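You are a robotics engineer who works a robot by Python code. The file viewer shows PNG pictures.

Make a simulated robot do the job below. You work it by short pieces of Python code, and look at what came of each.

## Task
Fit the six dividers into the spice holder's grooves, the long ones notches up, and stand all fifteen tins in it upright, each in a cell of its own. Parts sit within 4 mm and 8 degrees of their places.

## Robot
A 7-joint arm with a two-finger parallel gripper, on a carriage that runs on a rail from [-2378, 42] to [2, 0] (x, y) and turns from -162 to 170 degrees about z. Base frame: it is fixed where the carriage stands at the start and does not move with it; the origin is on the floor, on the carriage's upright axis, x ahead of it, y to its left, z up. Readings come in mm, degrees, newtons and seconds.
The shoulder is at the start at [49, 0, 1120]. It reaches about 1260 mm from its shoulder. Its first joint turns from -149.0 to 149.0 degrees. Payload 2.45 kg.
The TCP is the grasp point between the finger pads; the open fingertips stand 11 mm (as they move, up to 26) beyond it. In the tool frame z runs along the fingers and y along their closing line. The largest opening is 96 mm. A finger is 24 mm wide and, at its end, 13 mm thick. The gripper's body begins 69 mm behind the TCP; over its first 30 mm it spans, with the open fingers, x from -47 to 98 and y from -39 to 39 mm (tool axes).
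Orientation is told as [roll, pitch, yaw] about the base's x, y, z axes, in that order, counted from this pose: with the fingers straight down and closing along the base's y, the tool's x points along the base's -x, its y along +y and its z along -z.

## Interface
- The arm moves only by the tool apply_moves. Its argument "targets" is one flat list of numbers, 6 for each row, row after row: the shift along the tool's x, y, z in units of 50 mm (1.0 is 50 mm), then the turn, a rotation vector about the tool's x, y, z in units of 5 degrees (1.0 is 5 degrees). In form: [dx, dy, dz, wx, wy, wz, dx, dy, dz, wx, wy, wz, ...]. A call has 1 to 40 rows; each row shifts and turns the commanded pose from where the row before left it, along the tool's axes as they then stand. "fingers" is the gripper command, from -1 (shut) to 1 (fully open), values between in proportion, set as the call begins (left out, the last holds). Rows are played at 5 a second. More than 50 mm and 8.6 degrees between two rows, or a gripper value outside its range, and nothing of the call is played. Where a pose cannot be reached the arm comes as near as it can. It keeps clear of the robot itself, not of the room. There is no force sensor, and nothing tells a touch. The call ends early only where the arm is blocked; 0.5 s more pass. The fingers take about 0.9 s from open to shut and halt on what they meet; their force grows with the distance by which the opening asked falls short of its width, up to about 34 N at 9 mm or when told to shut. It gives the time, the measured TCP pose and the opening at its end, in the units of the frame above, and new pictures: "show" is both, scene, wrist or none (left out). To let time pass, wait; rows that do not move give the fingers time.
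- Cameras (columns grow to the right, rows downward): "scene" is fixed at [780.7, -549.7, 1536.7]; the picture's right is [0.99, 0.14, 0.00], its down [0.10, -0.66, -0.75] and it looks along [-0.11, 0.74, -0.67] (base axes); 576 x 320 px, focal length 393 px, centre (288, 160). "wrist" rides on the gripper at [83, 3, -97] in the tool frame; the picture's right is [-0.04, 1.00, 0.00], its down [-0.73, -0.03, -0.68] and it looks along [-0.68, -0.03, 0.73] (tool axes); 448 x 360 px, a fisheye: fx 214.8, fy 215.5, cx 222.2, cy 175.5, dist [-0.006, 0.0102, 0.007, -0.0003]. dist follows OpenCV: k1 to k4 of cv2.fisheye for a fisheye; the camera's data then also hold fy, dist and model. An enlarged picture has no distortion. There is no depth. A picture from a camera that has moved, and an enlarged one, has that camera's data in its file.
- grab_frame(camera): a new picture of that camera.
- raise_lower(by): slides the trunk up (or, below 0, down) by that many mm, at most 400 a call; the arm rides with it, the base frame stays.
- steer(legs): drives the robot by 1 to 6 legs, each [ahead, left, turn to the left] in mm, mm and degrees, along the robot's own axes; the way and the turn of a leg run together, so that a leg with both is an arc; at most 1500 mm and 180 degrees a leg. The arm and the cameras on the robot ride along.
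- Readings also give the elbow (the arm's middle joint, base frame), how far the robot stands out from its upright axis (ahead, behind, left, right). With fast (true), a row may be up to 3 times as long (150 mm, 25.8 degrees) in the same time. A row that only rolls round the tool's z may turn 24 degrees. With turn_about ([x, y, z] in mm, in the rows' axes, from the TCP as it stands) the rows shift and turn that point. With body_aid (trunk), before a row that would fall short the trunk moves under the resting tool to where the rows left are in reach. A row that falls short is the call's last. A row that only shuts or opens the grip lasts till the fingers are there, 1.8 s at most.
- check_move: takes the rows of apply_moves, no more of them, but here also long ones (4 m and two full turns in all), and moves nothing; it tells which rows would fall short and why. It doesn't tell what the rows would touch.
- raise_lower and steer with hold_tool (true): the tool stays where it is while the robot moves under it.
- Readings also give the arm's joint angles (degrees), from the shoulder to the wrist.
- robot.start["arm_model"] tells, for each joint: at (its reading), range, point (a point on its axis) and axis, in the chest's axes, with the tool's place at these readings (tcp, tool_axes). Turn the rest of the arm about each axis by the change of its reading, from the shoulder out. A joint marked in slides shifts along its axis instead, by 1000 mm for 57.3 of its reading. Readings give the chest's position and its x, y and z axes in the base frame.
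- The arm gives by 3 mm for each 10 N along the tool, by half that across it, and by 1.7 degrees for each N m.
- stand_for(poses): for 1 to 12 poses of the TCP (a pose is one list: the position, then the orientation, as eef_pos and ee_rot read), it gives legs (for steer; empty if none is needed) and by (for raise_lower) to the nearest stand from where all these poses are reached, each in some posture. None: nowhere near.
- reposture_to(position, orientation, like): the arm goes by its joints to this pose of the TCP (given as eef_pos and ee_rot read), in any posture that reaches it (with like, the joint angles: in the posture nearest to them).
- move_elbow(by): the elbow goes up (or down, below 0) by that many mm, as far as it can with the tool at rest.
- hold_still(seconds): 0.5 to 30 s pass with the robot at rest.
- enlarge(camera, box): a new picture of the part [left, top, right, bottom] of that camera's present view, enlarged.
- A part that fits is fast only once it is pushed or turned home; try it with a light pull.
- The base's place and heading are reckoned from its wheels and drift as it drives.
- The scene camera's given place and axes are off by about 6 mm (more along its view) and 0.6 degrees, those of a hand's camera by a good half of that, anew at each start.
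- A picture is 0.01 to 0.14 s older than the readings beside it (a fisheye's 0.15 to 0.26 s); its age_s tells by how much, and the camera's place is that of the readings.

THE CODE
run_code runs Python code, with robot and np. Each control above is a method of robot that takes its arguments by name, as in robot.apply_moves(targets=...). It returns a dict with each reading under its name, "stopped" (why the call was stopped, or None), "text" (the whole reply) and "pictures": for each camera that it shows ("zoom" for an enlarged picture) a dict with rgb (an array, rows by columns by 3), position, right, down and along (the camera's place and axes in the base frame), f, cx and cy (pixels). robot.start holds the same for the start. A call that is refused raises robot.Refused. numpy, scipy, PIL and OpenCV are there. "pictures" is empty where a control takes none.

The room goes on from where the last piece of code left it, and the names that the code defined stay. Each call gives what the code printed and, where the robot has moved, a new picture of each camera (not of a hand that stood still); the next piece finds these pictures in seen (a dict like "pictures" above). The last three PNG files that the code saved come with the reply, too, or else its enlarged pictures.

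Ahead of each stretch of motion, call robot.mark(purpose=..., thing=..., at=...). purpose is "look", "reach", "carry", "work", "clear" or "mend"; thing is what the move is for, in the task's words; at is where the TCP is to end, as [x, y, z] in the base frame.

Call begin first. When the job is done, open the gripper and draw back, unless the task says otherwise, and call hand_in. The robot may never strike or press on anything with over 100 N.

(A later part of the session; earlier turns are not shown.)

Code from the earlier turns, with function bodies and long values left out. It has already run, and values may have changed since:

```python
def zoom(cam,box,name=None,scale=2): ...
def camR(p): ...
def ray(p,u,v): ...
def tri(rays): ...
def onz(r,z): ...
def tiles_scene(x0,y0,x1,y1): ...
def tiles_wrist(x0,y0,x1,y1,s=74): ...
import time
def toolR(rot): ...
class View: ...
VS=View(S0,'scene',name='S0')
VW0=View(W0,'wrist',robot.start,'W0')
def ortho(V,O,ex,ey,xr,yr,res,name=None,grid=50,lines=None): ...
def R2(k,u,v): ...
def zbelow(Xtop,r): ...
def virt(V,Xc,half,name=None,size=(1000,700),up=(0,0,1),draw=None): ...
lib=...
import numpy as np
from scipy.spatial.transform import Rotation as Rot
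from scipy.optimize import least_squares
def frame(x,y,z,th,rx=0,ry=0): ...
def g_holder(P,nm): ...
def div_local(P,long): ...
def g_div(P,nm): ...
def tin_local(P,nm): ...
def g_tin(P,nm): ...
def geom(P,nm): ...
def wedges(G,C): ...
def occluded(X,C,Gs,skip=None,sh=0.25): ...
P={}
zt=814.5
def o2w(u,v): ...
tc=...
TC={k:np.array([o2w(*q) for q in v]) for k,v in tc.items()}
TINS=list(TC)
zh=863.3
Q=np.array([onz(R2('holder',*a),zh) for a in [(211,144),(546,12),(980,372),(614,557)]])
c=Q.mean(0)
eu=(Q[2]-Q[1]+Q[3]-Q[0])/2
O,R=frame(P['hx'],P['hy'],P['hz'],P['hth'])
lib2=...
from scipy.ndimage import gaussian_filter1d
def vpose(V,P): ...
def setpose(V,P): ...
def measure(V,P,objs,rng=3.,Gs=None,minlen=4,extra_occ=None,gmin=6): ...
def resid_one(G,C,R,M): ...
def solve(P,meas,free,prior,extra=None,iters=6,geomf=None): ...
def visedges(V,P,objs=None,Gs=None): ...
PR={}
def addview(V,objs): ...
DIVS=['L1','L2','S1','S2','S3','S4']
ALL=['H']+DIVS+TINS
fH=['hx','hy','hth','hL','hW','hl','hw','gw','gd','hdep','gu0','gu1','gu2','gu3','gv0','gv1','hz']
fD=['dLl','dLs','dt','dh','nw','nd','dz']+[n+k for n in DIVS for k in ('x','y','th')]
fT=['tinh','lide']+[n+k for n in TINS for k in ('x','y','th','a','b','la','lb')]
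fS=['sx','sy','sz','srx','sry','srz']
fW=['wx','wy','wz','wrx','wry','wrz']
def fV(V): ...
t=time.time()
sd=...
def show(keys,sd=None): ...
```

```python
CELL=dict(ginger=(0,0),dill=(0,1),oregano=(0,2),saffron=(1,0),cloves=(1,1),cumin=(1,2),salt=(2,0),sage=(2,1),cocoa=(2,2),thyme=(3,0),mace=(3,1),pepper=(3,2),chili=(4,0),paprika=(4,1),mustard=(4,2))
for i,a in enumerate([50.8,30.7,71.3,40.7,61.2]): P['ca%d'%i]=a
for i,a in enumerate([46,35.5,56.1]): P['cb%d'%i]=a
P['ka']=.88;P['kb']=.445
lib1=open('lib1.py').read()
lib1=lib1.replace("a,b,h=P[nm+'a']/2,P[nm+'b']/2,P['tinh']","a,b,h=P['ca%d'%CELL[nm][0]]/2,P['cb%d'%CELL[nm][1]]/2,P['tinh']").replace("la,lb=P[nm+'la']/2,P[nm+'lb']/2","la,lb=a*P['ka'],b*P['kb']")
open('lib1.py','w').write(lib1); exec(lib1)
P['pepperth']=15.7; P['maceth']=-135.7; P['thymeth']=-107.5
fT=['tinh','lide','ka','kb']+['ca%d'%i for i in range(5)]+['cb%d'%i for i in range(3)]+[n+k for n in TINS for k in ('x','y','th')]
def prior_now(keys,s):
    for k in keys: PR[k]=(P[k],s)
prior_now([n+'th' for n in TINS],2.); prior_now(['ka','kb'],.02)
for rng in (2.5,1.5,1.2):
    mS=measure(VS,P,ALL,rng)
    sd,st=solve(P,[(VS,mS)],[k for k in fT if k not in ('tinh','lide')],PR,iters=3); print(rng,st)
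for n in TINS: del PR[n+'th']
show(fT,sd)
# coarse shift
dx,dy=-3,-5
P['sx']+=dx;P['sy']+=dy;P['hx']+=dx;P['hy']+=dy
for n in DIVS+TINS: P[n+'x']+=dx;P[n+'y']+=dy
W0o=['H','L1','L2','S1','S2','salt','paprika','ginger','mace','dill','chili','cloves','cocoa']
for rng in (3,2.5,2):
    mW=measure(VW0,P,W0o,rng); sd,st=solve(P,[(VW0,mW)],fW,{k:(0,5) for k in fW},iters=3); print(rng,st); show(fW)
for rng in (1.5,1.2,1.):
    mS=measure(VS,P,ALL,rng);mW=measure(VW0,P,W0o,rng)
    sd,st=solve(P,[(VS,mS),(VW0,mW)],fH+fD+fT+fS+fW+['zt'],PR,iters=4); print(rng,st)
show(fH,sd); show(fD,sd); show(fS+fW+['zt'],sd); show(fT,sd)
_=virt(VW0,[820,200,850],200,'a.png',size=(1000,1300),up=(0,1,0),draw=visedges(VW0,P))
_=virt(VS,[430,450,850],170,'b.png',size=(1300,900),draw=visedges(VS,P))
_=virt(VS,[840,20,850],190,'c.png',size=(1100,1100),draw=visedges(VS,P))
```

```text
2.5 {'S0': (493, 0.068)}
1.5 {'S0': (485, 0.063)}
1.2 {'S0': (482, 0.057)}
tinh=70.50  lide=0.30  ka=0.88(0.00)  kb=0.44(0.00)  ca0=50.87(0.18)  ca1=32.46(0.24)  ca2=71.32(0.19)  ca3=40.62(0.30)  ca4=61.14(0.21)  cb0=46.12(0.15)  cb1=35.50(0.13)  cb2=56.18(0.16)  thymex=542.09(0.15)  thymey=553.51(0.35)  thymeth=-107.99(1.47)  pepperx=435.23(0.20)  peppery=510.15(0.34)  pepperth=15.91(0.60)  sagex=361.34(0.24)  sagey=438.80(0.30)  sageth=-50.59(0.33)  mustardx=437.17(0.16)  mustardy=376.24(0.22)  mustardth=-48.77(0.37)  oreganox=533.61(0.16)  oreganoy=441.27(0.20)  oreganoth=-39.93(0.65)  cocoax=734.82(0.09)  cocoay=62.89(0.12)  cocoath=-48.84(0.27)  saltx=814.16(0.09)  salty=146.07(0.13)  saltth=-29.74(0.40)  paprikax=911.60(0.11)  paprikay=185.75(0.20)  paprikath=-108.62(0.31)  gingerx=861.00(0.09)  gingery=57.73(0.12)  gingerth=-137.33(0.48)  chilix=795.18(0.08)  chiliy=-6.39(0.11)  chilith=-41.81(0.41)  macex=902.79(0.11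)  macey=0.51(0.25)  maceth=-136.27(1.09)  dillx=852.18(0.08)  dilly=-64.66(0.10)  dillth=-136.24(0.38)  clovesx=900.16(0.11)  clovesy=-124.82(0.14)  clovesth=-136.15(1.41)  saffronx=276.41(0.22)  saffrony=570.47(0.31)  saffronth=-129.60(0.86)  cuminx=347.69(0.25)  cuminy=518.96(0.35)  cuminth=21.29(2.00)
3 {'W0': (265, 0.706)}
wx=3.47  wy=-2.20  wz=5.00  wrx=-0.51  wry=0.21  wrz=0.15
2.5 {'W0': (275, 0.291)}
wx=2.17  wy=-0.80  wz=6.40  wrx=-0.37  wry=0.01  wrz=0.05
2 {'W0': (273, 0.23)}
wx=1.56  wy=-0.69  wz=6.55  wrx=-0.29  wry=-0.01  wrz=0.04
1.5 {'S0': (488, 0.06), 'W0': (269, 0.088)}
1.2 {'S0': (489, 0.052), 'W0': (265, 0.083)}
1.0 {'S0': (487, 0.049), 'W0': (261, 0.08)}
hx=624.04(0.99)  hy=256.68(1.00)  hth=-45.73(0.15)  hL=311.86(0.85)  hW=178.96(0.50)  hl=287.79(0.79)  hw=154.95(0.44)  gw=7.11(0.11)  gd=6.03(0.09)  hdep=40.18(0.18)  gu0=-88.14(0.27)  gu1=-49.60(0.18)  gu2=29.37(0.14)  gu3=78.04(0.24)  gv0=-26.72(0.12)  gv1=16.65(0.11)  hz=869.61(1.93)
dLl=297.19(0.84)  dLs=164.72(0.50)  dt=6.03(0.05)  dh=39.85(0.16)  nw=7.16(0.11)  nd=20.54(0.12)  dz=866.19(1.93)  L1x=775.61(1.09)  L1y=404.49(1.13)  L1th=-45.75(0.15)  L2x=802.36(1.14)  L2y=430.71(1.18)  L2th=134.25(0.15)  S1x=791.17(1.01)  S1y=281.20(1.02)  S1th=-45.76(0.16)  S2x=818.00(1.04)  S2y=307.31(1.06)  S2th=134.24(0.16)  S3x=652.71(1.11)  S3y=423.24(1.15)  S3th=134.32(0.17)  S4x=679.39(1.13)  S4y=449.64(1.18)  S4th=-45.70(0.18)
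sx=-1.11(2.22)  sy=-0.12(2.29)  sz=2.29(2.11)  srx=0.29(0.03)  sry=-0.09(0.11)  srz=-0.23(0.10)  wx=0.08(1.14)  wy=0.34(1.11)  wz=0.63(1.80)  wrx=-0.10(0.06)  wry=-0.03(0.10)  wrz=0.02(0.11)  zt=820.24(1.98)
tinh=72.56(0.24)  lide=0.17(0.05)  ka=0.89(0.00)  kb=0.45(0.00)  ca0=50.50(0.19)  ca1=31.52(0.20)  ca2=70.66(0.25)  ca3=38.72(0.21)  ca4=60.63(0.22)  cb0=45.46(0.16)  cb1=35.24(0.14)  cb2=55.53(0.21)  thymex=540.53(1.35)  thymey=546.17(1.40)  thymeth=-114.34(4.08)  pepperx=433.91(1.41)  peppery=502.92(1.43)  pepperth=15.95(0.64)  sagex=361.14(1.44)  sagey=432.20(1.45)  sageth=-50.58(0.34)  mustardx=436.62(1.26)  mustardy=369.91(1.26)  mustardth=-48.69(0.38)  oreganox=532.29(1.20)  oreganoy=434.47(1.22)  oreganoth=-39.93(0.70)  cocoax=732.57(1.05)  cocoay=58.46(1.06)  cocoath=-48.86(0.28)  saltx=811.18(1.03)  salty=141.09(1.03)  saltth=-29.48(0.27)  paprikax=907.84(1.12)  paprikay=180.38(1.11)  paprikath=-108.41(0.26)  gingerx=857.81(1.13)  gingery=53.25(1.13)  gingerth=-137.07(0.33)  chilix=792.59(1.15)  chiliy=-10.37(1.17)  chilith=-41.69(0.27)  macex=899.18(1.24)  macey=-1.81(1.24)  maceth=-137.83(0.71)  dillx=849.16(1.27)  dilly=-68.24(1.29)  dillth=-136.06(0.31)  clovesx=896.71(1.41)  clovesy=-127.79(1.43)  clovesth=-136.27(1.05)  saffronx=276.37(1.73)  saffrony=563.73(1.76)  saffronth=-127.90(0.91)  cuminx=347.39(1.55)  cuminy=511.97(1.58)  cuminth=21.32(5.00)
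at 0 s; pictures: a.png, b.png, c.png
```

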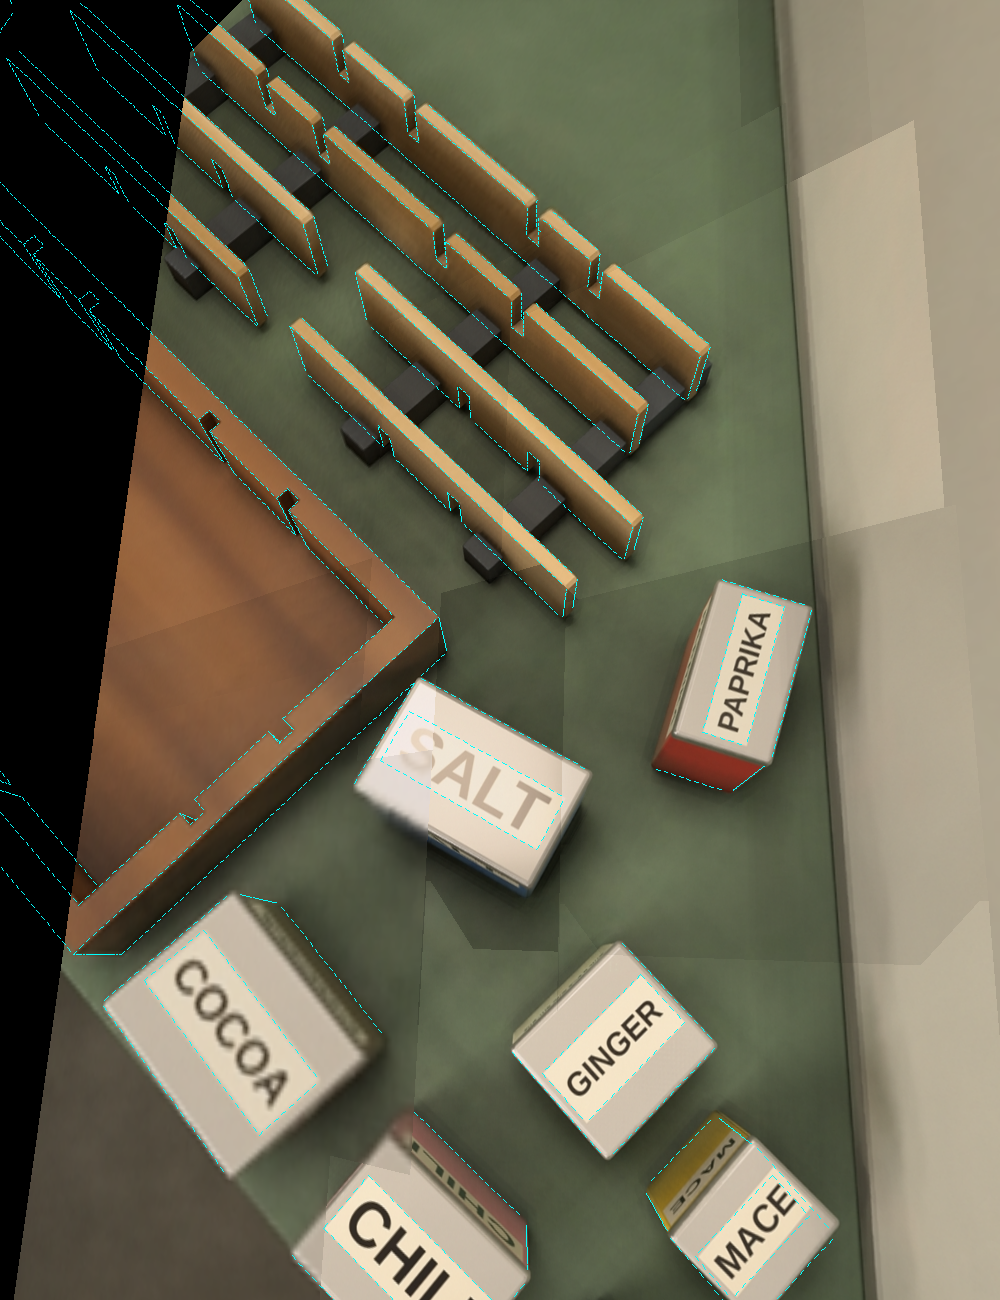

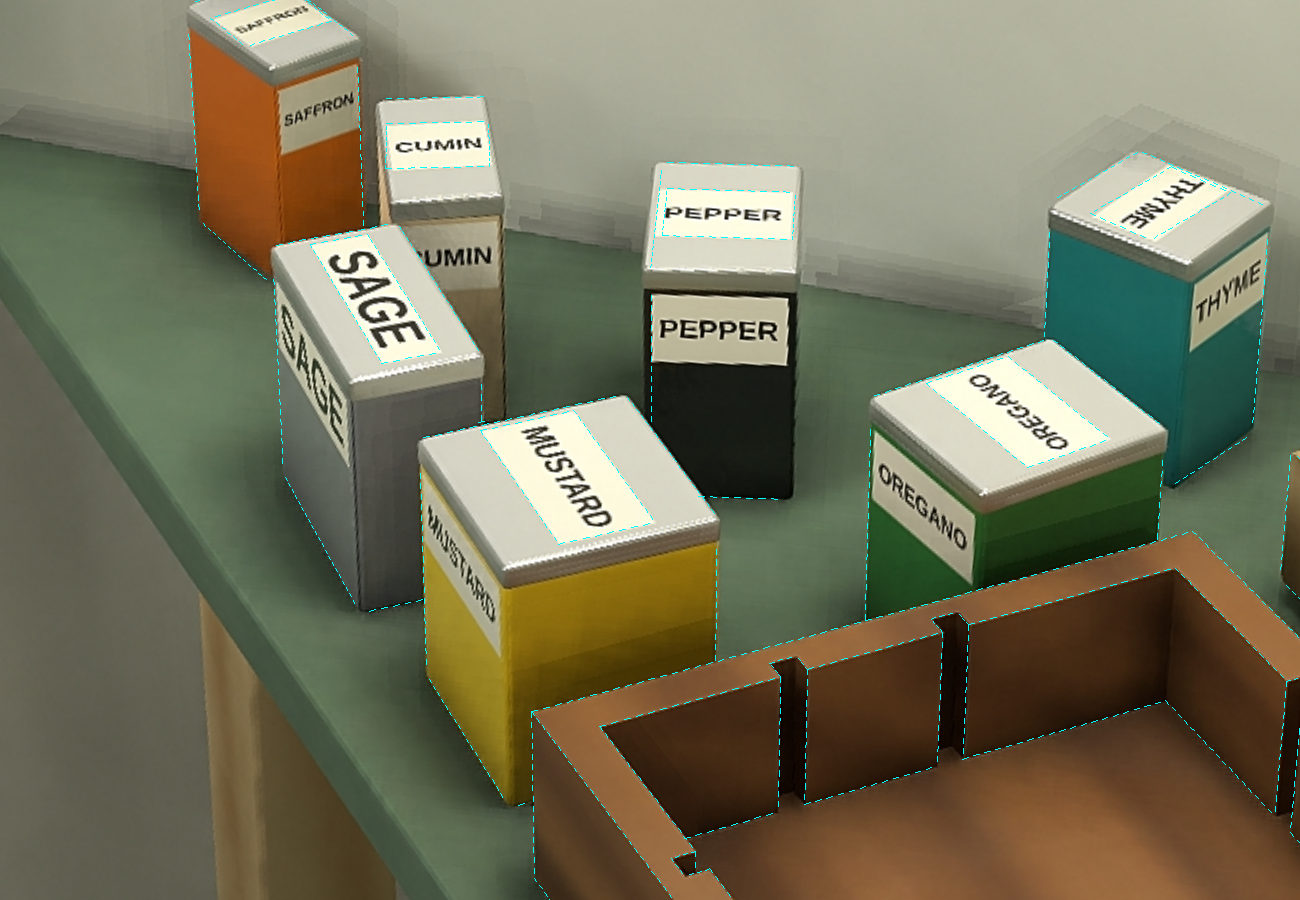

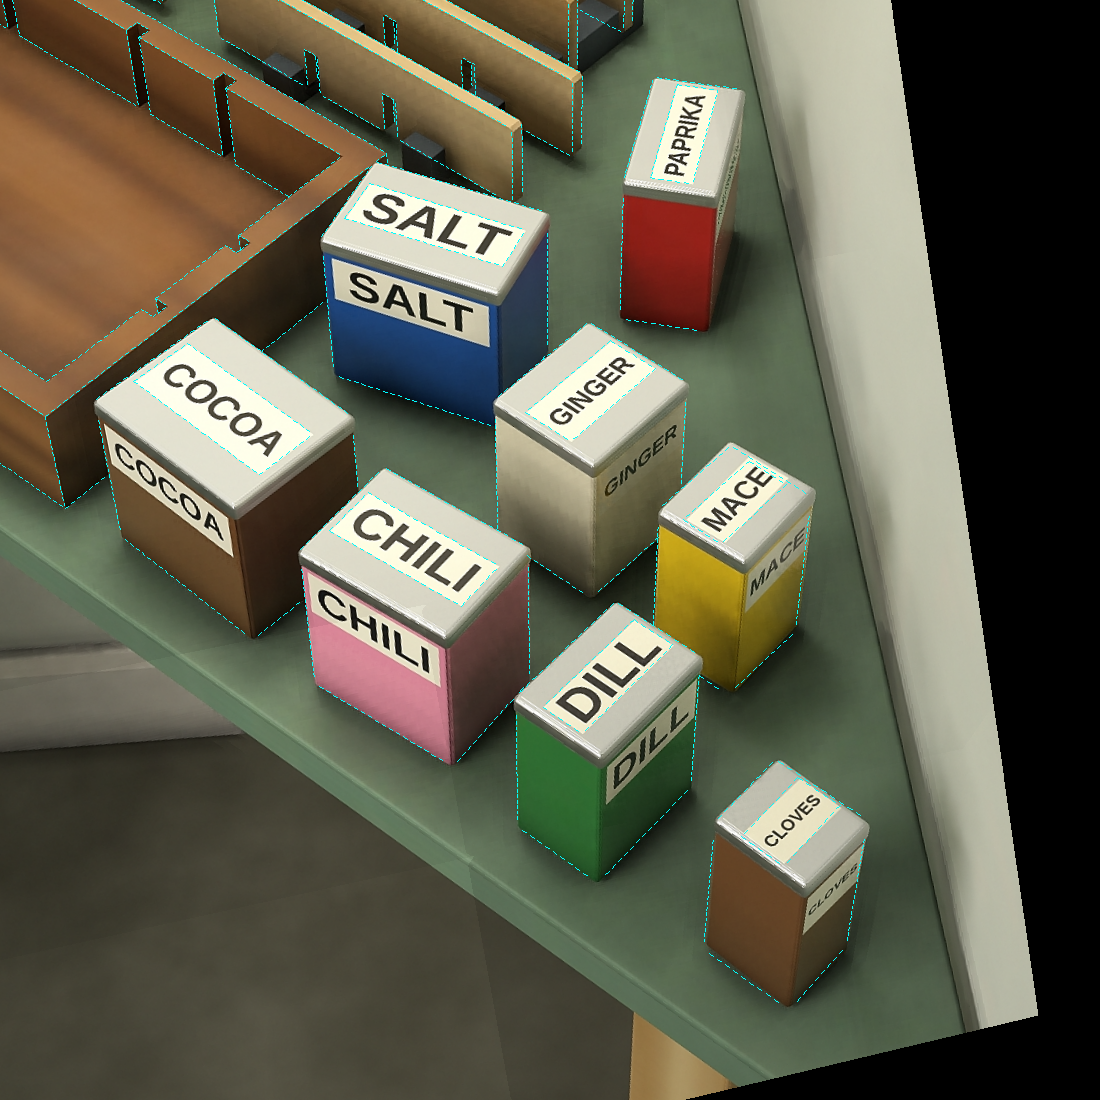

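```python
show(['zt'])
ortho(VS,[0,0,P['zt']],[1,0,0],[0,1,0],(180,1000),(480,680),0.6,'a.png')
ortho(VW0,[0,0,P['zt']],[1,0,0],[0,1,0],(800,1020),(-220,640),0.7,'b.png')
G0=tiles_scene(345,0,485,120); VG=View(G0,'scene',name='G0'); setpose(VG,P)
ortho(VG,[909.9,78.3,1172.6],[1,0,0],[0,0,1],(-140,120),(-100,230),0.3,'c.png',grid=20)
```

```text
zt=820.24
at 0 s; pictures: a.png, b.png, c.png
```

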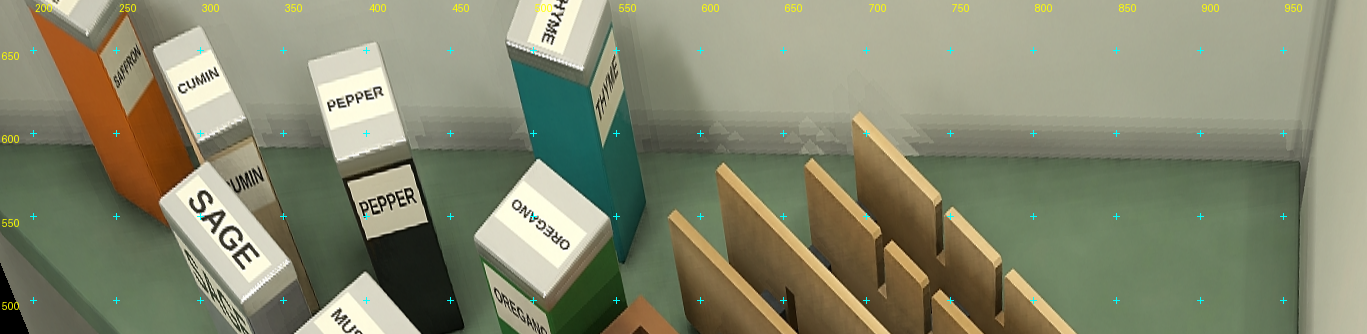

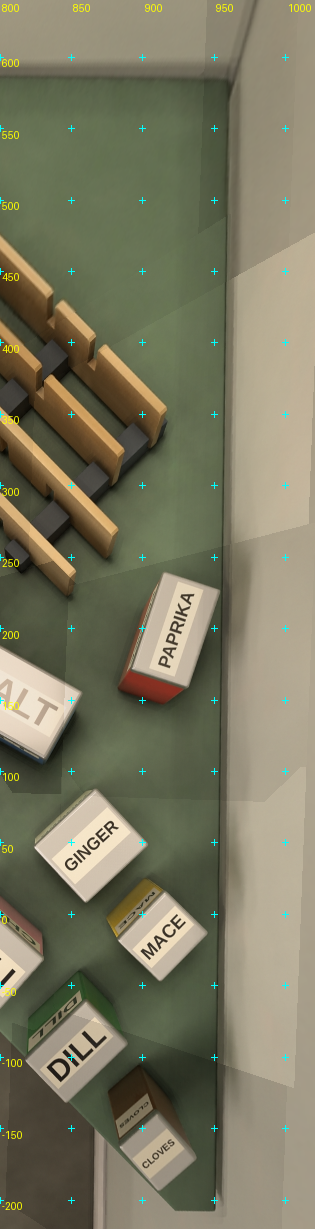

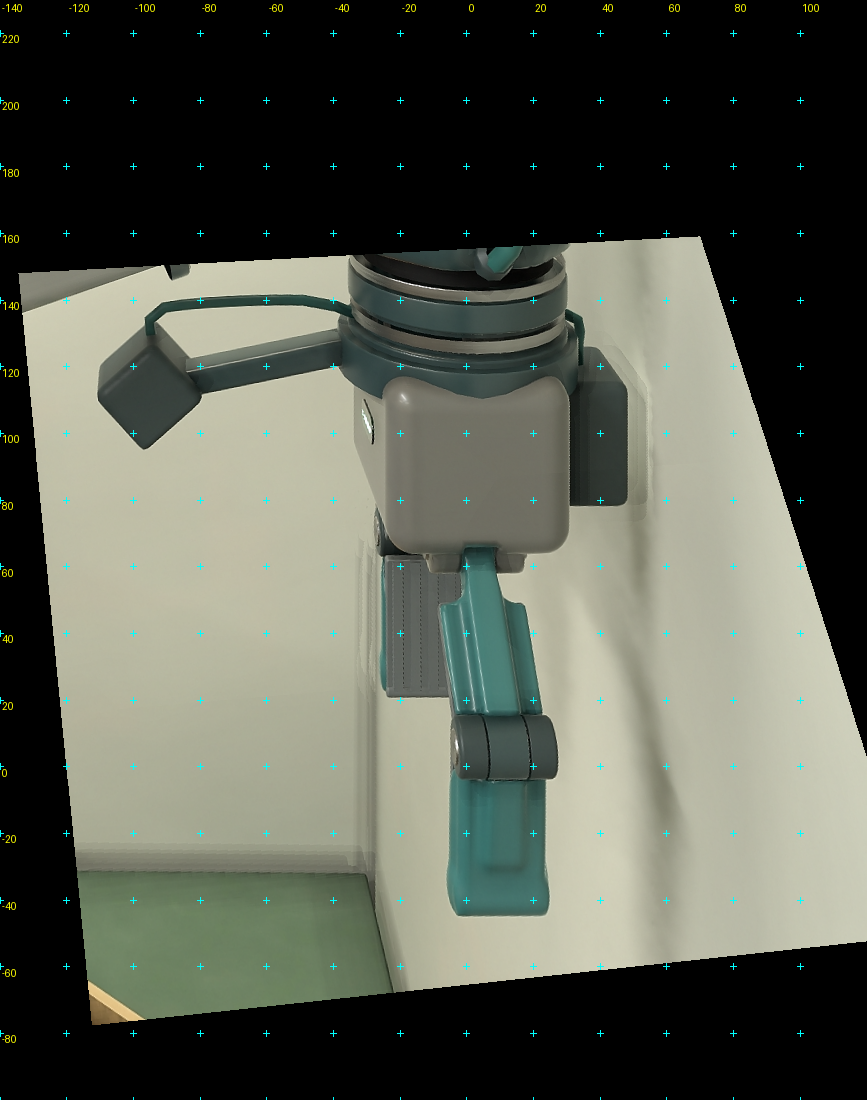

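```python
lib3=r'''
def Ryaw(psi,tilt=0.):
    return toolR([0,0,psi])@Rot.from_rotvec([0,np.radians(tilt),0]).as_matrix()
def yaw_of(R): return np.degrees(np.arctan2(-R[0,1],R[1,1]))
def plan(p0,R0,wps,vmax=42.,wmax=8.2,acc=16.,vend=None):
    """wps: list of dict(p,R,[blend],[v],[turn]); returns list of poses, one per row"""
    pts=[np.array(p0,float)]+[np.array(w['p'],float) for w in wps]
    Rs=[R0]; rv=[]
    for w in wps:
        R=w.get('R',Rs[-1]); r=Rot.from_matrix(R@Rs[-1].T).as_rotvec()
        if 'turn' in w and r[2]*w['turn']<0 and np.linalg.norm(r)>1.5: r=r*(1-2*np.pi/np.linalg.norm(r))
        rv.append(r); Rs.append(R)
    n=len(wps); Ls=[max(np.linalg.norm(pts[i+1]-pts[i]),1e-6) for i in range(n)]
    def pos(s):
        i=min(int(s),n-1); f=s-i; p=pts[i]+f*(pts[i+1]-pts[i])
        for j in (i,i+1):
            if 0<j<n:
                b=min(wps[j-1].get('blend',0),Ls[j-1]*.5,Ls[j]*.5)
                d=(s-j)*(Ls[j-1] if s<j else Ls[j])
                if b>0 and abs(d)<b:
                    t=(d+b)/(2*b); A=pts[j]-(pts[j]-pts[j-1])/Ls[j-1]*b; B=pts[j]+(pts[j+1]-pts[j])/Ls[j]*b
                    p=(1-t)**2*A+2*t*(1-t)*pts[j]+t*t*B
        return p
    def rot(s):
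        i=min(int(s),n-1); f=s-i; f=.5*f+.5*(3*f*f-2*f**3) if np.linalg.norm(rv[i])<1.2 else f
        return Rot.from_rotvec(rv[i]*f).as_matrix()@Rs[i]
    S=np.linspace(0,n,n*150+1); X=np.array([pos(s) for s in S]); RR=Rot.from_matrix(np.array([rot(s) for s in S]))
    dl=np.linalg.norm(np.diff(X,axis=0),axis=1); da=np.degrees((RR[1:]*RR[:-1].inv()).magnitude())
    de=np.maximum(np.maximum(dl,da*vmax/wmax),1e-9)
    vl=np.array([wps[min(int(s),n-1)].get('v',vmax) for s in S[:-1]+1e-9]); vl=np.minimum(vmax,vl*de/np.maximum(dl,1e-9))
    v=np.concatenate([[0],np.minimum(vl[1:],vl[:-1]),[0]])
    for i in range(len(de)): v[i+1]=min(v[i+1],np.sqrt(v[i]**2+2*acc*de[i]))
    for i in range(len(de))[::-1]: v[i]=min(v[i],np.sqrt(v[i+1]**2+2*acc*de[i]))
    T=np.concatenate([[0],np.cumsum(de/np.maximum((v[1:]+v[:-1])/2,1e-6))])
    N=max(1,int(np.ceil(T[-1]-1e-6))); ss=np.interp(np.arange(1,N+1)*T[-1]/N,T,S); ss[-1]=n
    return [(pos(s),rot(s)) for s in ss]
def rows_of(p,R,poses):
    rows=[]
    for q,Q in poses:
        rows+=list(R.T@(q-p)/50)+list(np.degrees(Rot.from_matrix(R.T@Q).as_rotvec())/5); p,R=q,Q
    return [float(x) for x in rows]
def fcmd(gap): return float(np.clip(gap/48.-1,-1,1))
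def report(r):
    Rm=toolR(r['ee_rot'])
    print('t=%.1f pos'%r['clock'],np.array(r['eef_pos']),'rot',r['ee_rot'],'gap',r['finger_gap'],'| err',np.array(r['eef_pos'])-CMD[0],np.degrees(Rot.from_matrix(Rm@CMD[1].T).as_rotvec()),'| j',r['joint angles'],'STOP '+str(r['stopped']) if r['stopped'] else '')
def go(wps,gap=None,f=None,pre=0,post=0,dry=False,**kw):
    global RD
    poses=[(CMD[0],CMD[1])]*pre+(plan(CMD[0],CMD[1],wps,**kw) if wps else [])
    poses+=[poses[-1] if poses else (CMD[0],CMD[1])]*post
    rows=rows_of(CMD[0],CMD[1],poses)
    if dry:
        print(len(poses),'rows'); print(robot.check_move(targets=rows[:240])['text']); return poses
    assert len(poses)<=40,len(poses)
    a={}
    if gap is not None: a['fingers']=fcmd(gap)
    if f is not None: a['fingers']=f
    r=robot.apply_moves(targets=rows,**a); CMD[0],CMD[1]=poses[-1]; RD=r; LOG.append((CMD[0].copy(),CMD[1].copy(),r)); report(r)
    if r['stopped']: print(r['text']); raise RuntimeError('stopped')
    return r
def mark(pur,thing,at): robot.mark(purpose=pur,thing=thing,at=[round(float(x),1) for x in at])
'''
open('lib3.py','w').write(lib3); exec(lib3)
CMD=[np.array(robot.start['eef_pos'],float),toolR(robot.start['ee_rot'])]; LOG=[]
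tgt=np.array([P['L1x'],P['L1y'],930.])
w=[dict(p=tgt+[0,-10,45],R=Ryaw(P['L1th']),blend=40),dict(p=tgt)]
ps=go(w,dry=True)
for q,Q in ps: print(q,round(yaw_of(Q),1))
```

```text
14 rows
every row is in reach
[ 907.51   83.93 1169.08] -0.3
[ 900.41  100.65 1158.64] -1.8
[ 888.65  128.34 1141.33] -5.1
[ 875.34  159.68 1121.74] -9.6
[ 862.02  191.02 1102.16] -14.7
[ 848.71  222.36 1082.57] -20.3
[ 835.4   253.7  1062.98] -26.0
[ 822.09  285.04 1043.4 ] -31.5
[ 808.78  316.38 1023.81] -36.6
[ 795.47  347.72 1004.22] -41.0
[782.19 379.02 984.54] -44.5
[775.7  398.24 957.28] -45.8
[775.61 402.97 936.83] -45.8
[775.61 404.49 930.  ] -45.8
at 0 s; pictures: scene, wrist
```

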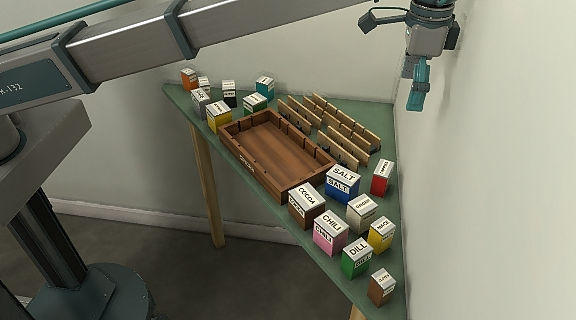

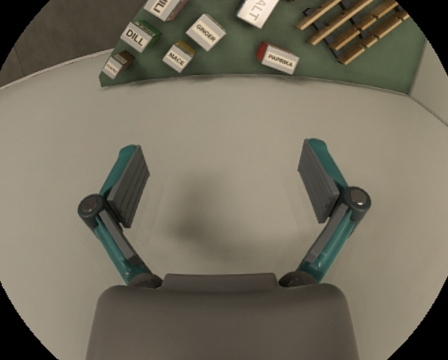

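```python
mark('reach','first long divider',tgt)
r=go(w,gap=24); print(r['text'])
```

```text
t=3.3 pos [776.8 403.1 927.9] rot [-0.2, 0.0, -45.8] gap 24.0 | err [ 1.19 -1.39 -2.1 ] [-0.14  0.14 -0.05] | j [-29.0, 91.8, 8.2, 13.2, -0.1, -92.0, 74.8] 
clock: 3.3
eef_pos: [776.8, 403.1, 927.9]
ee_rot: [-0.2, 0.0, -45.8]
finger_gap: 24.0
joint angles: [-29.0, 91.8, 8.2, 13.2, -0.1, -92.0, 74.8]
elbow: [690.6, 353.5, 1140.3]
joints allow a turn about the tool's z of: [90.0, -240.0]
trunk travel left (down, up): [-625.0, 85.0]
robot x, y, heading: [-2.5, -0.5, -0.0]
stands out: [828.0, 2589.0, 491.0, 219.0]
chest position: [-0.9, 1.1, 1119.3]
chest axes: [[1.0, 0.0, 0.0], [0.0, 1.0, 0.0], [0.0, 0.0, 1.0]]
at 3 s; pictures: scene, wrist
```

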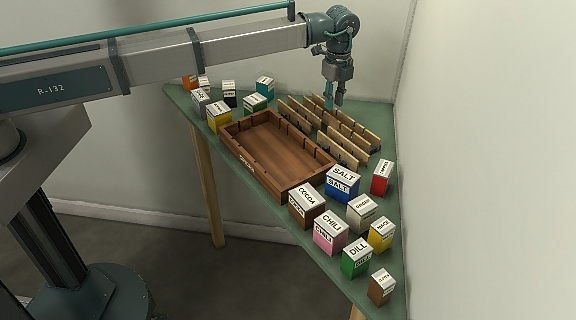

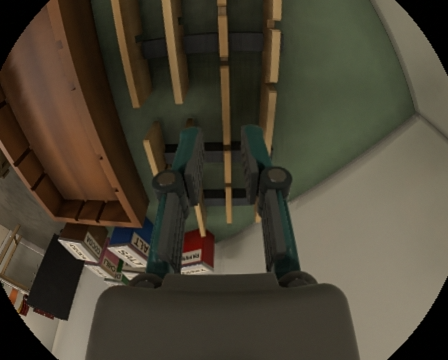

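```python
lib4=r'''
def tipz(gap): return 11+np.sqrt(58**2-(gap/2-8)**2)-np.sqrt(58**2-40**2)-max(0,0)
def grip_geom(tcp,Rt,gap,m=1.5):
    g=gap/2; tz=min(26,tipz(gap)); B=[]
    for s in (-1,1):
        B+=[[(-12-m,s*(g-m*.5),tz+m),(12+m,s*(g+14+m),tz-44)],[(-15-m,s*(g+3),tz-27),(15+m,s*(g+23+m),tz-48)],[(-12-m,s*(min(g+4,14)),tz-44),(12+m,s*(max(g+22,32)),-70)]]
    B+=[[(-29,-41,-67),(29,41,-130)],[(-16,-22,-62),(16,22,-70)],[(-49,-22,-78),(-28,22,-130)],[(-42,-42,-120),(42,42,-270)]]
    return tcp,Rt,None,np.array(B,float),None
def mk_occ(tcp,Rt,gap):
    def f(X,V):
        G=grip_geom(tcp,Rt,gap)
        if V.kind=='scene':
            B=np.concatenate([G[3],[[(25,-16,-92),(112,16,-145)]]]); G=(G[0],G[1],None,B,None)
            wr=tcp-Rt[:,2]*217; sh=np.array([49,0,RD['chest position'][2]]); ex=wr-sh; L=np.linalg.norm(ex); ex/=L; ey=np.cross([0,0,1.],ex); ey/=np.linalg.norm(ey)
            G2=(sh,np.array([ex,ey,np.cross(ex,ey)]).T,None,np.array([[(0,-62,-62),(L+50,62,90)]],float),None)
            return occluded(X,V.P,{'g':G,'b':G2},sh=0)
        return occluded(X,V.P,{'g':G},sh=0)
    return f
NV=[0]
def wview(boxes,objs,name=None):
    T=[]
    for b in boxes:
        try: T.append(zoom('wrist',[float(x) for x in b]))
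        except robot.Refused as e: print('ref',b,e)
    NV[0]+=1; V=View(T,'wrist',RD,name or 'W%d'%NV[0]); addview(V,objs); V.occ=mk_occ(V.tcp,V.Rt,V.gap); V.cmd=(CMD[0].copy(),CMD[1].copy()); setpose(V,P); return V
def grid(x0,y0,x1,y1,s):
    nx=int(np.ceil((x1-x0-s)/(s-6)))+1; ny=int(np.ceil((y1-y0-s)/(s-6)))+1
    return [(x,y,x+s,y+s) for y in np.linspace(y0,y1-s,max(ny,1)) for x in np.linspace(x0,x1-s,max(nx,1))]
def sview(pts,objs,mg=6):
    setpose(VS,P); n,_=VS.norm(np.array(pts,float)); uv=n*392.9+[288,160]; lo=uv.min(0)-mg; hi=uv.max(0)+mg
    c=(lo+hi)/2; sz=np.maximum(hi-lo,[96,53.34]); lo=np.clip(c-sz/2,0,[576-sz[0],320-sz[1]]); hi=lo+sz
    NV[0]+=1; V=View(tiles_scene(lo[0],lo[1],hi[0],hi[1]),'scene',RD,'S%d'%NV[0]); addview(V,objs); V.occ=mk_occ(V.tcp,V.Rt,V.gap); setpose(V,P); return V
def wshow(V,name,draw=True,f=520,size=(1200,1000),tilt=28,Gs=None,objs=None):
    setpose(V,P); a=V.Rt@np.array([-np.sin(np.radians(tilt)),0,np.cos(np.radians(tilt))])
    return virt(V,V.P+a*200,200*size[0]/2/f,name,size=size,up=V.Rt[:,0],draw=visedges(V,P,objs=objs,Gs=Gs) if draw else None)
'''
open('lib4.py','w').write(lib4); exec(lib4)
t=time.time()
V1=wview(grid(40,10,330,270,100)+[(60,40,390,280)],ALL); print(time.time()-t,[round(p['f']) for p in V1.tiles])
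_=wshow(V1,'a.png')
```

```text
12.781974792480469 [247, 563, 660, 584, 552, 785, 892, 818, 538, 772, 881, 806, 193]
at 3 s; pictures: a.png
```

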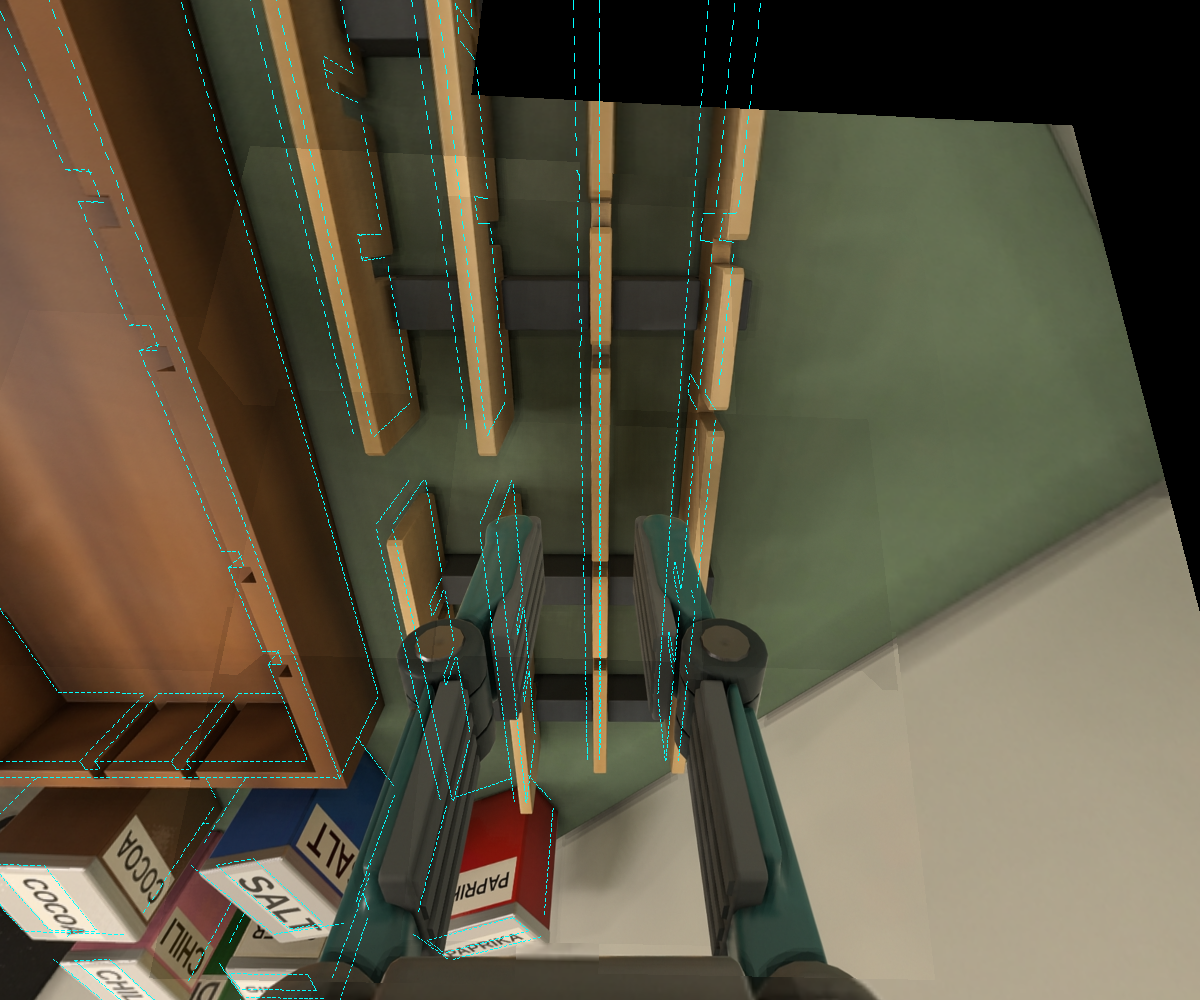

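```python
_,pj,bk=wshow(V1,None,draw=False)
def HW(u,v,z=0):
    O,R=frame(P['hx'],P['hy'],P['hz'],P['hth']); return O+R@np.array([u,v,z],float)
def toH(X):
    O,R=frame(P['hx'],P['hy'],P['hz'],P['hth']); return (np.asarray(X)-O)@R
def OW(nm,x):
    G=geom(P,nm); return G[0]+G[1]@np.array(x,float)
yb=P['hw']/2+P['gd']
pts=[(OW('S3',[-81.5,0,0]),(375,455)),(OW('S4',[81.5,0,0]),(487,455)),(OW('S1',[-81.5,0,0]),(396,542)),(HW(P['hL']/2,P['hW']/2),(346,787)),(OW('L1',[147.5,0,0]),(600,772)),
(HW(P['gu0'],yb),(114,211)),(HW(P['gu1'],yb),(171,358)),(HW(P['gu2'],yb),(252,575)),(HW(P['gu3'],yb),(289,669)),(OW('L2',[P['gu2']-4.5,0,0]),(713,431))]
dirs=np.array([bk(*q)[1]@V1.R for X,q in pts]); Xs=np.array([X for X,q in pts])
def pnp(V,Xs,dirs):
    ks=fV(V)
    def f(x):
        for k,a in zip(ks,x): P[k]=a
        C,R=vpose(V,P); return np.concatenate([np.cross(Xs-C,dirs@R.T).ravel(),x[3:]*1.0])
    s=least_squares(f,np.zeros(6)); f(s.x); print(s.x,np.abs(s.fun).max())
pnp(V1,Xs,dirs)
V1o=['H']+DIVS+['salt','cocoa','paprika']
for rng in (2,1.5):
    m1=measure(V1,P,V1o,rng,extra_occ=V1.occ); sd,st=solve(P,[(V1,m1)],fV(V1),{},iters=3); print(st); show(fV(V1))
for rng in (1.,1.):
    m1=measure(V1,P,V1o,rng,extra_occ=V1.occ);mS=measure(VS,P,ALL,rng);mW=measure(VW0,P,W0o,rng)
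    sd,st=solve(P,[(VS,mS),(VW0,mW),(V1,m1)],fH+fD+fT+fS+fW+['zt']+fV(V1)+fV(VW0),PR,iters=5); print(rng,st)
show(fH,sd); show(fD,sd); show(fS+fW+['zt'],sd); show(fV(V1)+fV(VW0),sd); show(fT[:12],sd)
_=wshow(V1,'a.png')
```

```text
[-5.91  2.46 -0.78  0.    0.13  0.1 ] 0.7838160124191731
{'W1': (184, 0.102)}
W1_x=-6.24  W1_y=2.33  W1_z=-1.54  W1_rx=-0.08  W1_ry=0.15  W1_rz=0.12
{'W1': (184, 0.103)}
W1_x=-6.25  W1_y=2.33  W1_z=-1.54  W1_rx=-0.08  W1_ry=0.15  W1_rz=0.12
1.0 {'S0': (489, 0.054), 'W0': (262, 0.082), 'W1': (183, 0.044)}
1.0 {'S0': (484, 0.049), 'W0': (264, 0.079), 'W1': (173, 0.045)}
hx=628.12(0.79)  hy=252.68(0.89)  hth=-46.05(0.09)  hL=309.64(0.41)  hW=177.81(0.24)  hl=285.63(0.37)  hw=153.94(0.21)  gw=7.13(0.08)  gd=6.01(0.07)  hdep=39.89(0.11)  gu0=-87.48(0.15)  gu1=-49.26(0.10)  gu2=29.14(0.10)  gu3=77.36(0.12)  gv0=-26.56(0.09)  gv1=16.56(0.08)  hz=872.55(1.79)
dLl=295.14(0.44)  dLs=163.48(0.27)  dt=5.96(0.03)  dh=39.60(0.11)  nw=7.11(0.08)  nd=20.41(0.10)  dz=869.36(1.79)  L1x=779.43(0.65)  L1y=398.54(0.72)  L1th=-46.08(0.10)  L2x=806.23(0.64)  L2y=424.36(0.69)  L2th=133.93(0.10)  S1x=794.23(0.65)  S1y=275.98(0.71)  S1th=-46.05(0.10)  S2x=821.03(0.63)  S2y=301.78(0.68)  S2th=133.92(0.11)  S3x=657.56(0.75)  S3y=417.72(0.85)  S3th=133.95(0.11)  S4x=684.20(0.74)  S4y=443.72(0.83)  S4th=-46.06(0.11)
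sx=-3.14(1.62)  sy=0.47(1.32)  sz=0.87(1.90)  srx=0.28(0.02)  sry=0.18(0.07)  srz=-0.03(0.06)  wx=-1.53(0.75)  wy=-3.43(0.77)  wz=0.23(1.77)  wrx=-0.07(0.06)  wry=-0.26(0.09)  wrz=0.15(0.09)  zt=823.56(1.80)
W1_x=-0.07(0.29)  W1_y=0.01(0.29)  W1_z=0.05(0.26)  W1_rx=-0.02(0.06)  W1_ry=0.06(0.06)  W1_rz=0.06(0.06)  W0_x=0.08(0.29)  W0_y=-0.01(0.29)  W0_z=-0.05(0.26)  W0_rx=0.05(0.06)  W0_ry=-0.03(0.06)  W0_rz=-0.08(0.06)
tinh=72.12(0.14)  lide=0.17(0.05)  ka=0.88(0.00)  kb=0.45(0.00)  ca0=50.17(0.14)  ca1=31.31(0.19)  ca2=70.20(0.18)  ca3=38.34(0.17)  ca4=60.23(0.17)  cb0=45.14(0.12)  cb1=35.03(0.11)  cb2=55.12(0.16)
at 3 s; pictures: a.png
```

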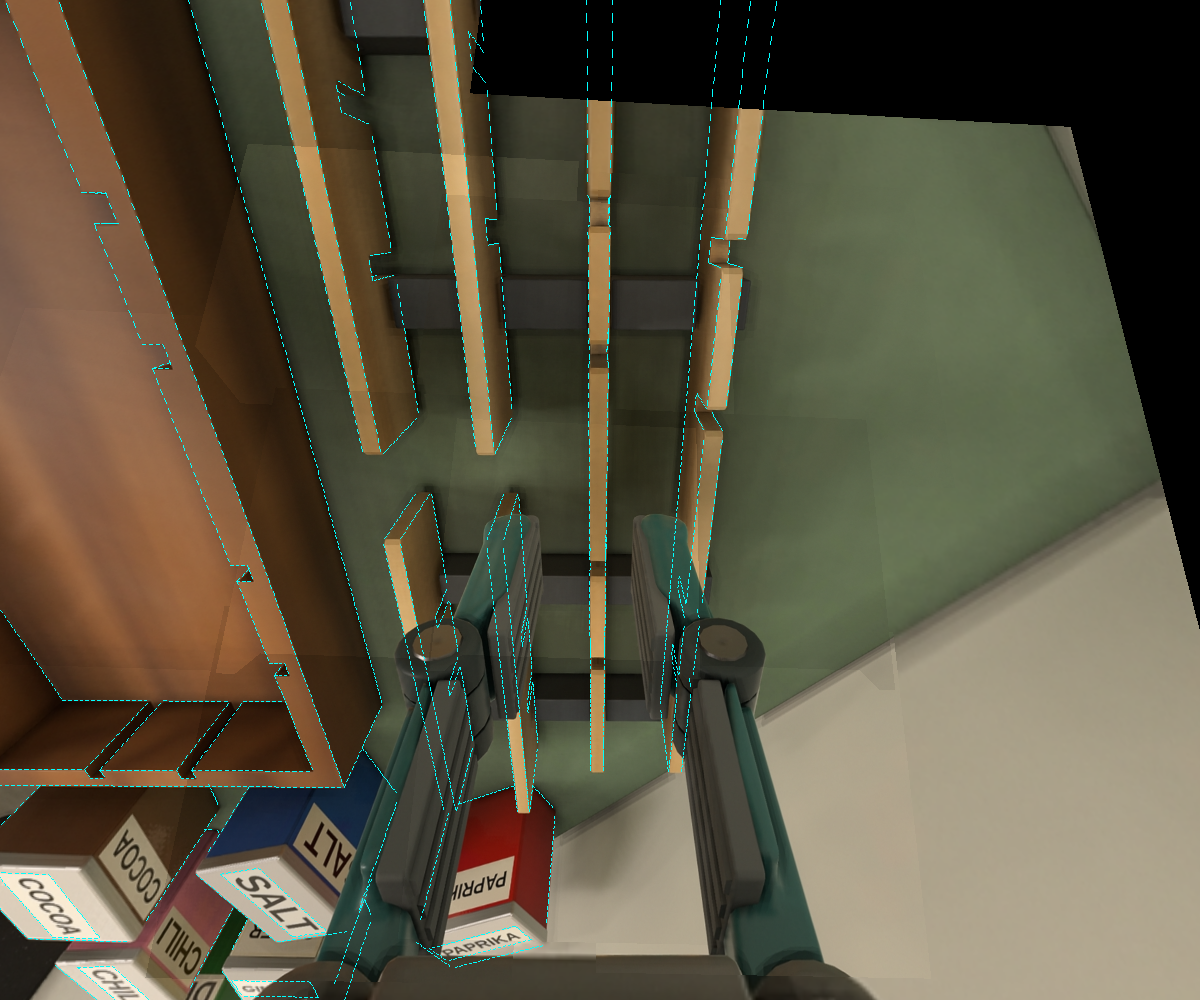

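```python
def toolortho(V,x,name,yr=(-45,45),zr=(-75,35),res=.1):
    # plane x=const of the tool frame, camera pose by the present calibration
    setpose(V,P); n=V.name; dR=Rot.from_rotvec(np.radians([P[n+'_rx'],P[n+'_ry'],P[n+'_rz']])).as_matrix(); Rt=dR@V.Rt; T=V.tcp+np.array([P[n+'_x'],P[n+'_y'],P[n+'_z']])
    return ortho(V,T+Rt[:,0]*x,Rt[:,1],Rt[:,2],yr,zr,res,name,grid=10)
PR['wy']=(0.6,.3)
for V in (VW0,V1):
    for k in 'xyz': PR[V.name+'_'+k]=(0,1.2); PR[V.name+'_r'+k]=(0,.12)
PR['dh']=(40,.1); PR['hdep']=(40,.1)
sd,st=solve(P,[(VS,mS),(VW0,mW),(V1,m1)],fH+fD+fT+fS+fW+['zt']+fV(V1)+fV(VW0),PR,iters=5); print(st)
show(fH,sd); show(fD,sd); show(fS+fW+['zt'],sd); show(fV(V1)+fV(VW0),sd)
_=toolortho(V1,12,'a.png')
```

```text
{'S0': (484, 0.052), 'W0': (264, 0.076), 'W1': (173, 0.042)}
hx=628.35(0.90)  hy=256.27(0.78)  hth=-46.09(0.13)  hL=310.70(0.54)  hW=178.43(0.31)  hl=286.61(0.48)  hw=154.48(0.27)  gw=7.15(0.08)  gd=6.03(0.07)  hdep=40.01(0.08)  gu0=-87.78(0.18)  gu1=-49.43(0.12)  gu2=29.24(0.10)  gu3=77.63(0.15)  gv0=-26.66(0.09)  gv1=16.62(0.08)  hz=871.31(1.85)
dLl=296.17(0.55)  dLs=164.06(0.33)  dt=5.97(0.03)  dh=39.87(0.08)  nw=7.13(0.08)  nd=20.55(0.10)  dz=868.13(1.85)  L1x=780.29(0.91)  L1y=402.52(0.78)  L1th=-46.12(0.13)  L2x=807.21(0.93)  L2y=428.40(0.80)  L2th=133.88(0.13)  S1x=795.05(0.87)  S1y=279.53(0.74)  S1th=-46.10(0.14)  S2x=821.96(0.88)  S2y=305.39(0.76)  S2th=133.87(0.14)  S3x=658.02(0.94)  S3y=421.86(0.81)  S3th=133.91(0.14)  S4x=684.77(0.96)  S4y=447.93(0.82)  S4th=-46.11(0.14)
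sx=-3.04(2.04)  sy=1.18(1.52)  sz=1.97(1.99)  srx=0.28(0.02)  sry=0.21(0.10)  srz=-0.00(0.09)  wx=-0.61(1.12)  wy=0.50(0.29)  wz=0.46(1.82)  wrx=-0.06(0.09)  wry=-0.29(0.11)  wrz=0.18(0.12)  zt=822.15(1.87)
W1_x=-1.51(0.85)  W1_y=0.84(0.91)  W1_z=-0.41(0.85)  W1_rx=-0.01(0.08)  W1_ry=0.05(0.09)  W1_rz=0.06(0.08)  W0_x=1.80(0.94)  W0_y=-1.08(0.81)  W0_z=0.30(0.86)  W0_rx=0.06(0.08)  W0_ry=-0.04(0.09)  W0_rz=-0.09(0.08)
at 3 s; pictures: a.png
```

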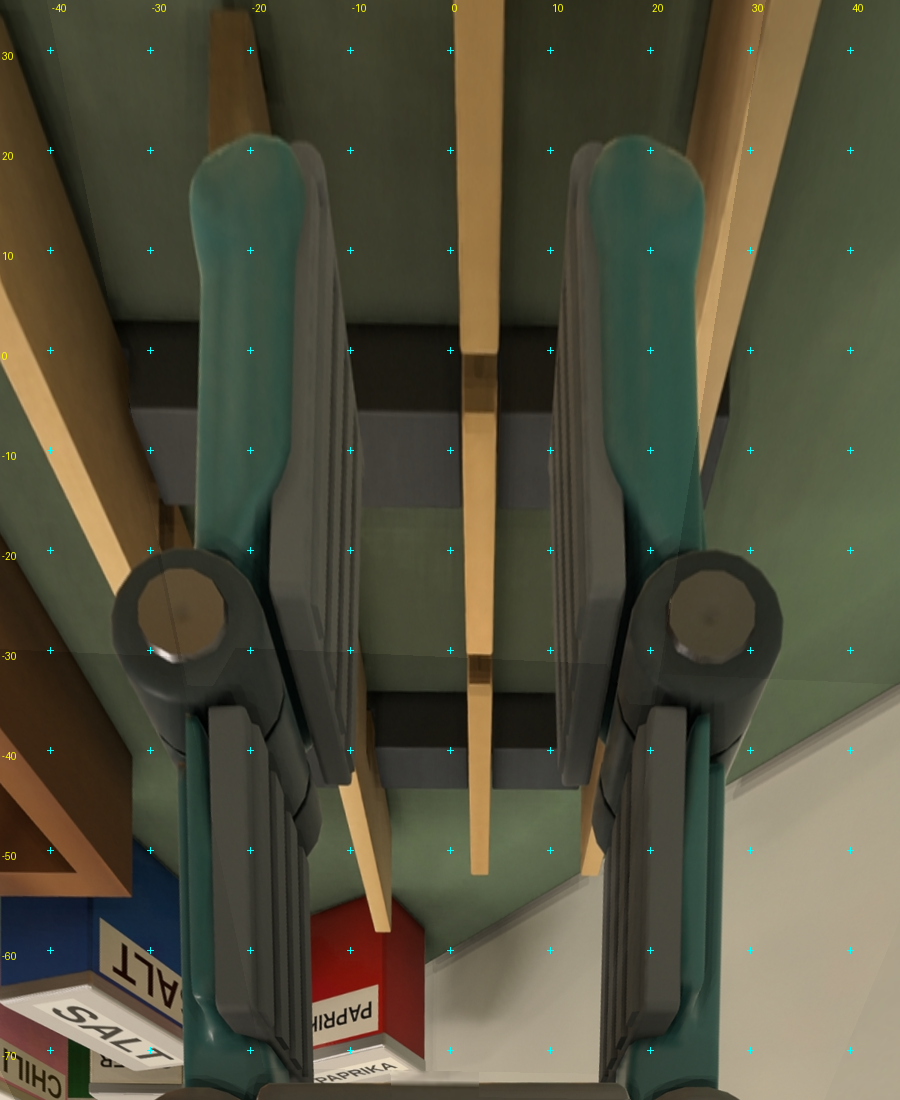

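```python
lib5=r'''
def est(V):
    n=V.name; dR=Rot.from_rotvec(np.radians([P[n+'_rx'],P[n+'_ry'],P[n+'_rz']])).as_matrix()
    return V.tcp+np.array([P[n+'_x'],P[n+'_y'],P[n+'_z']]),dR@V.Rt
OFF=[np.zeros(3),np.eye(3)]
def setoff(V):
    T,R=est(V); OFF[0]=V.cmd[0]-T; OFF[1]=V.cmd[1]@R.T
    print('cmd-true',OFF[0],np.degrees(Rot.from_matrix(OFF[1]).as_rotvec()))
def W(p,R=None,**k):
    d=dict(p=np.array(p,float)+OFF[0],**k)
    if R is not None: d['R']=OFF[1]@R
    return d
'''
open('lib5.py','w').write(lib5); exec(lib5)
P['wy']=0.8; PR['wy']=(0.8,.2)
sd,st=solve(P,[(VS,mS),(VW0,mW),(V1,m1)],fH+fD+fT+fS+fW+['zt']+fV(V1)+fV(VW0),PR,iters=5)
setoff(V1)
g=OW('L1',[0,0,3]); Rg=Ryaw(P['L1th']); print(g,est(V1)[0])
mark('reach','first long divider',g)
go([W(g+[0,0,32],Rg,blend=10),W(g,Rg,v=25)])
go([],f=-1,post=1)
```

```text
cmd-true [0.39 0.49 2.52] [ 0.15 -0.19 -0.01]
[780.2  402.91 871.06] [775.21 404.   927.48]
t=4.7 pos [784.  400.8 874.7] rot [0.3, -0.3, -46.3] gap 24.0 | err [ 3.41 -2.6   1.12] [-0.16 -0.23 -0.15] | j [-28.7, 88.0, 8.4, 13.2, -0.2, -87.7, 74.9] 
t=5.4 pos [783.5 401.  874.3] rot [0.0, -0.2, -46.3] gap 6.2 | err [ 2.91 -2.4   0.72] [-0.3   0.06 -0.15] | j [-28.7, 88.0, 8.3, 13.2, -0.3, -87.8, 74.9]
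at 5 s; pictures: scene, wrist
```

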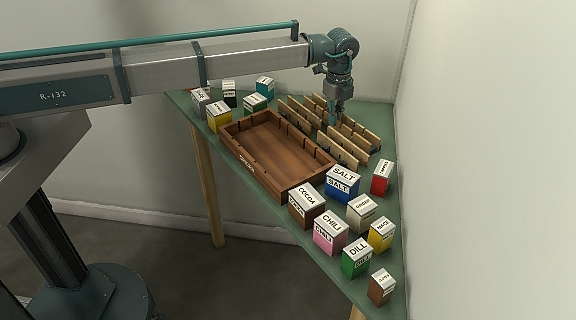

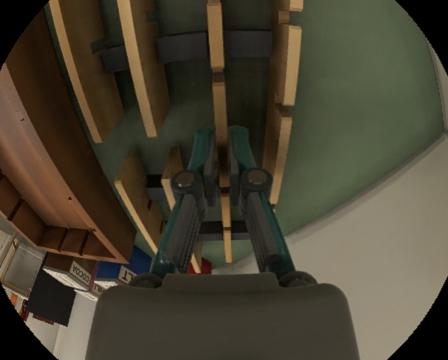

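```python
def addview(V,objs):
    V.objs=list(objs)
    if V.kind=='wrist':
        for k in 'xyz':
            P[V.name+'_'+k]=0.; PR[V.name+'_'+k]=(0,1.2); P[V.name+'_r'+k]=0.; PR[V.name+'_r'+k]=(0,.12)
def loc(V,objs,rngs=(3,2,1.2,.8),init=None):
    if init is not None:
        for k,a in zip(fV(V),init): P[k]=float(a)
    for rng in rngs:
        m=measure(V,P,objs,rng,extra_occ=V.occ); sd,st=solve(P,[(V,m)],fV(V),{k:(0,5 if '_r' not in k else .5) for k in fV(V)},iters=4)
    print(st,end=' '); show(fV(V)); return m
V2=wview(grid(40,10,330,270,100)+[(60,40,390,280)],ALL)
m2=loc(V2,['H','L2','S1','S2','S3','S4'],init=[P[k] for k in fV(V1)])
print(est(V2)[0],g); setoff(V2)
_=wshow(V2,'a.png'); _=toolortho(V2,12,'b.png')
```

```text
{'W2': (91, 0.047)} W2_x=0.25  W2_y=-0.51  W2_z=-2.00  W2_rx=0.09  W2_ry=-0.03  W2_rz=-0.04
[783.75 400.49 872.3 ] [780.2  402.91 871.06]
cmd-true [-3.16  2.91  1.28] [ 0.21 -0.02  0.19]
at 5 s; pictures: a.png, b.png
```

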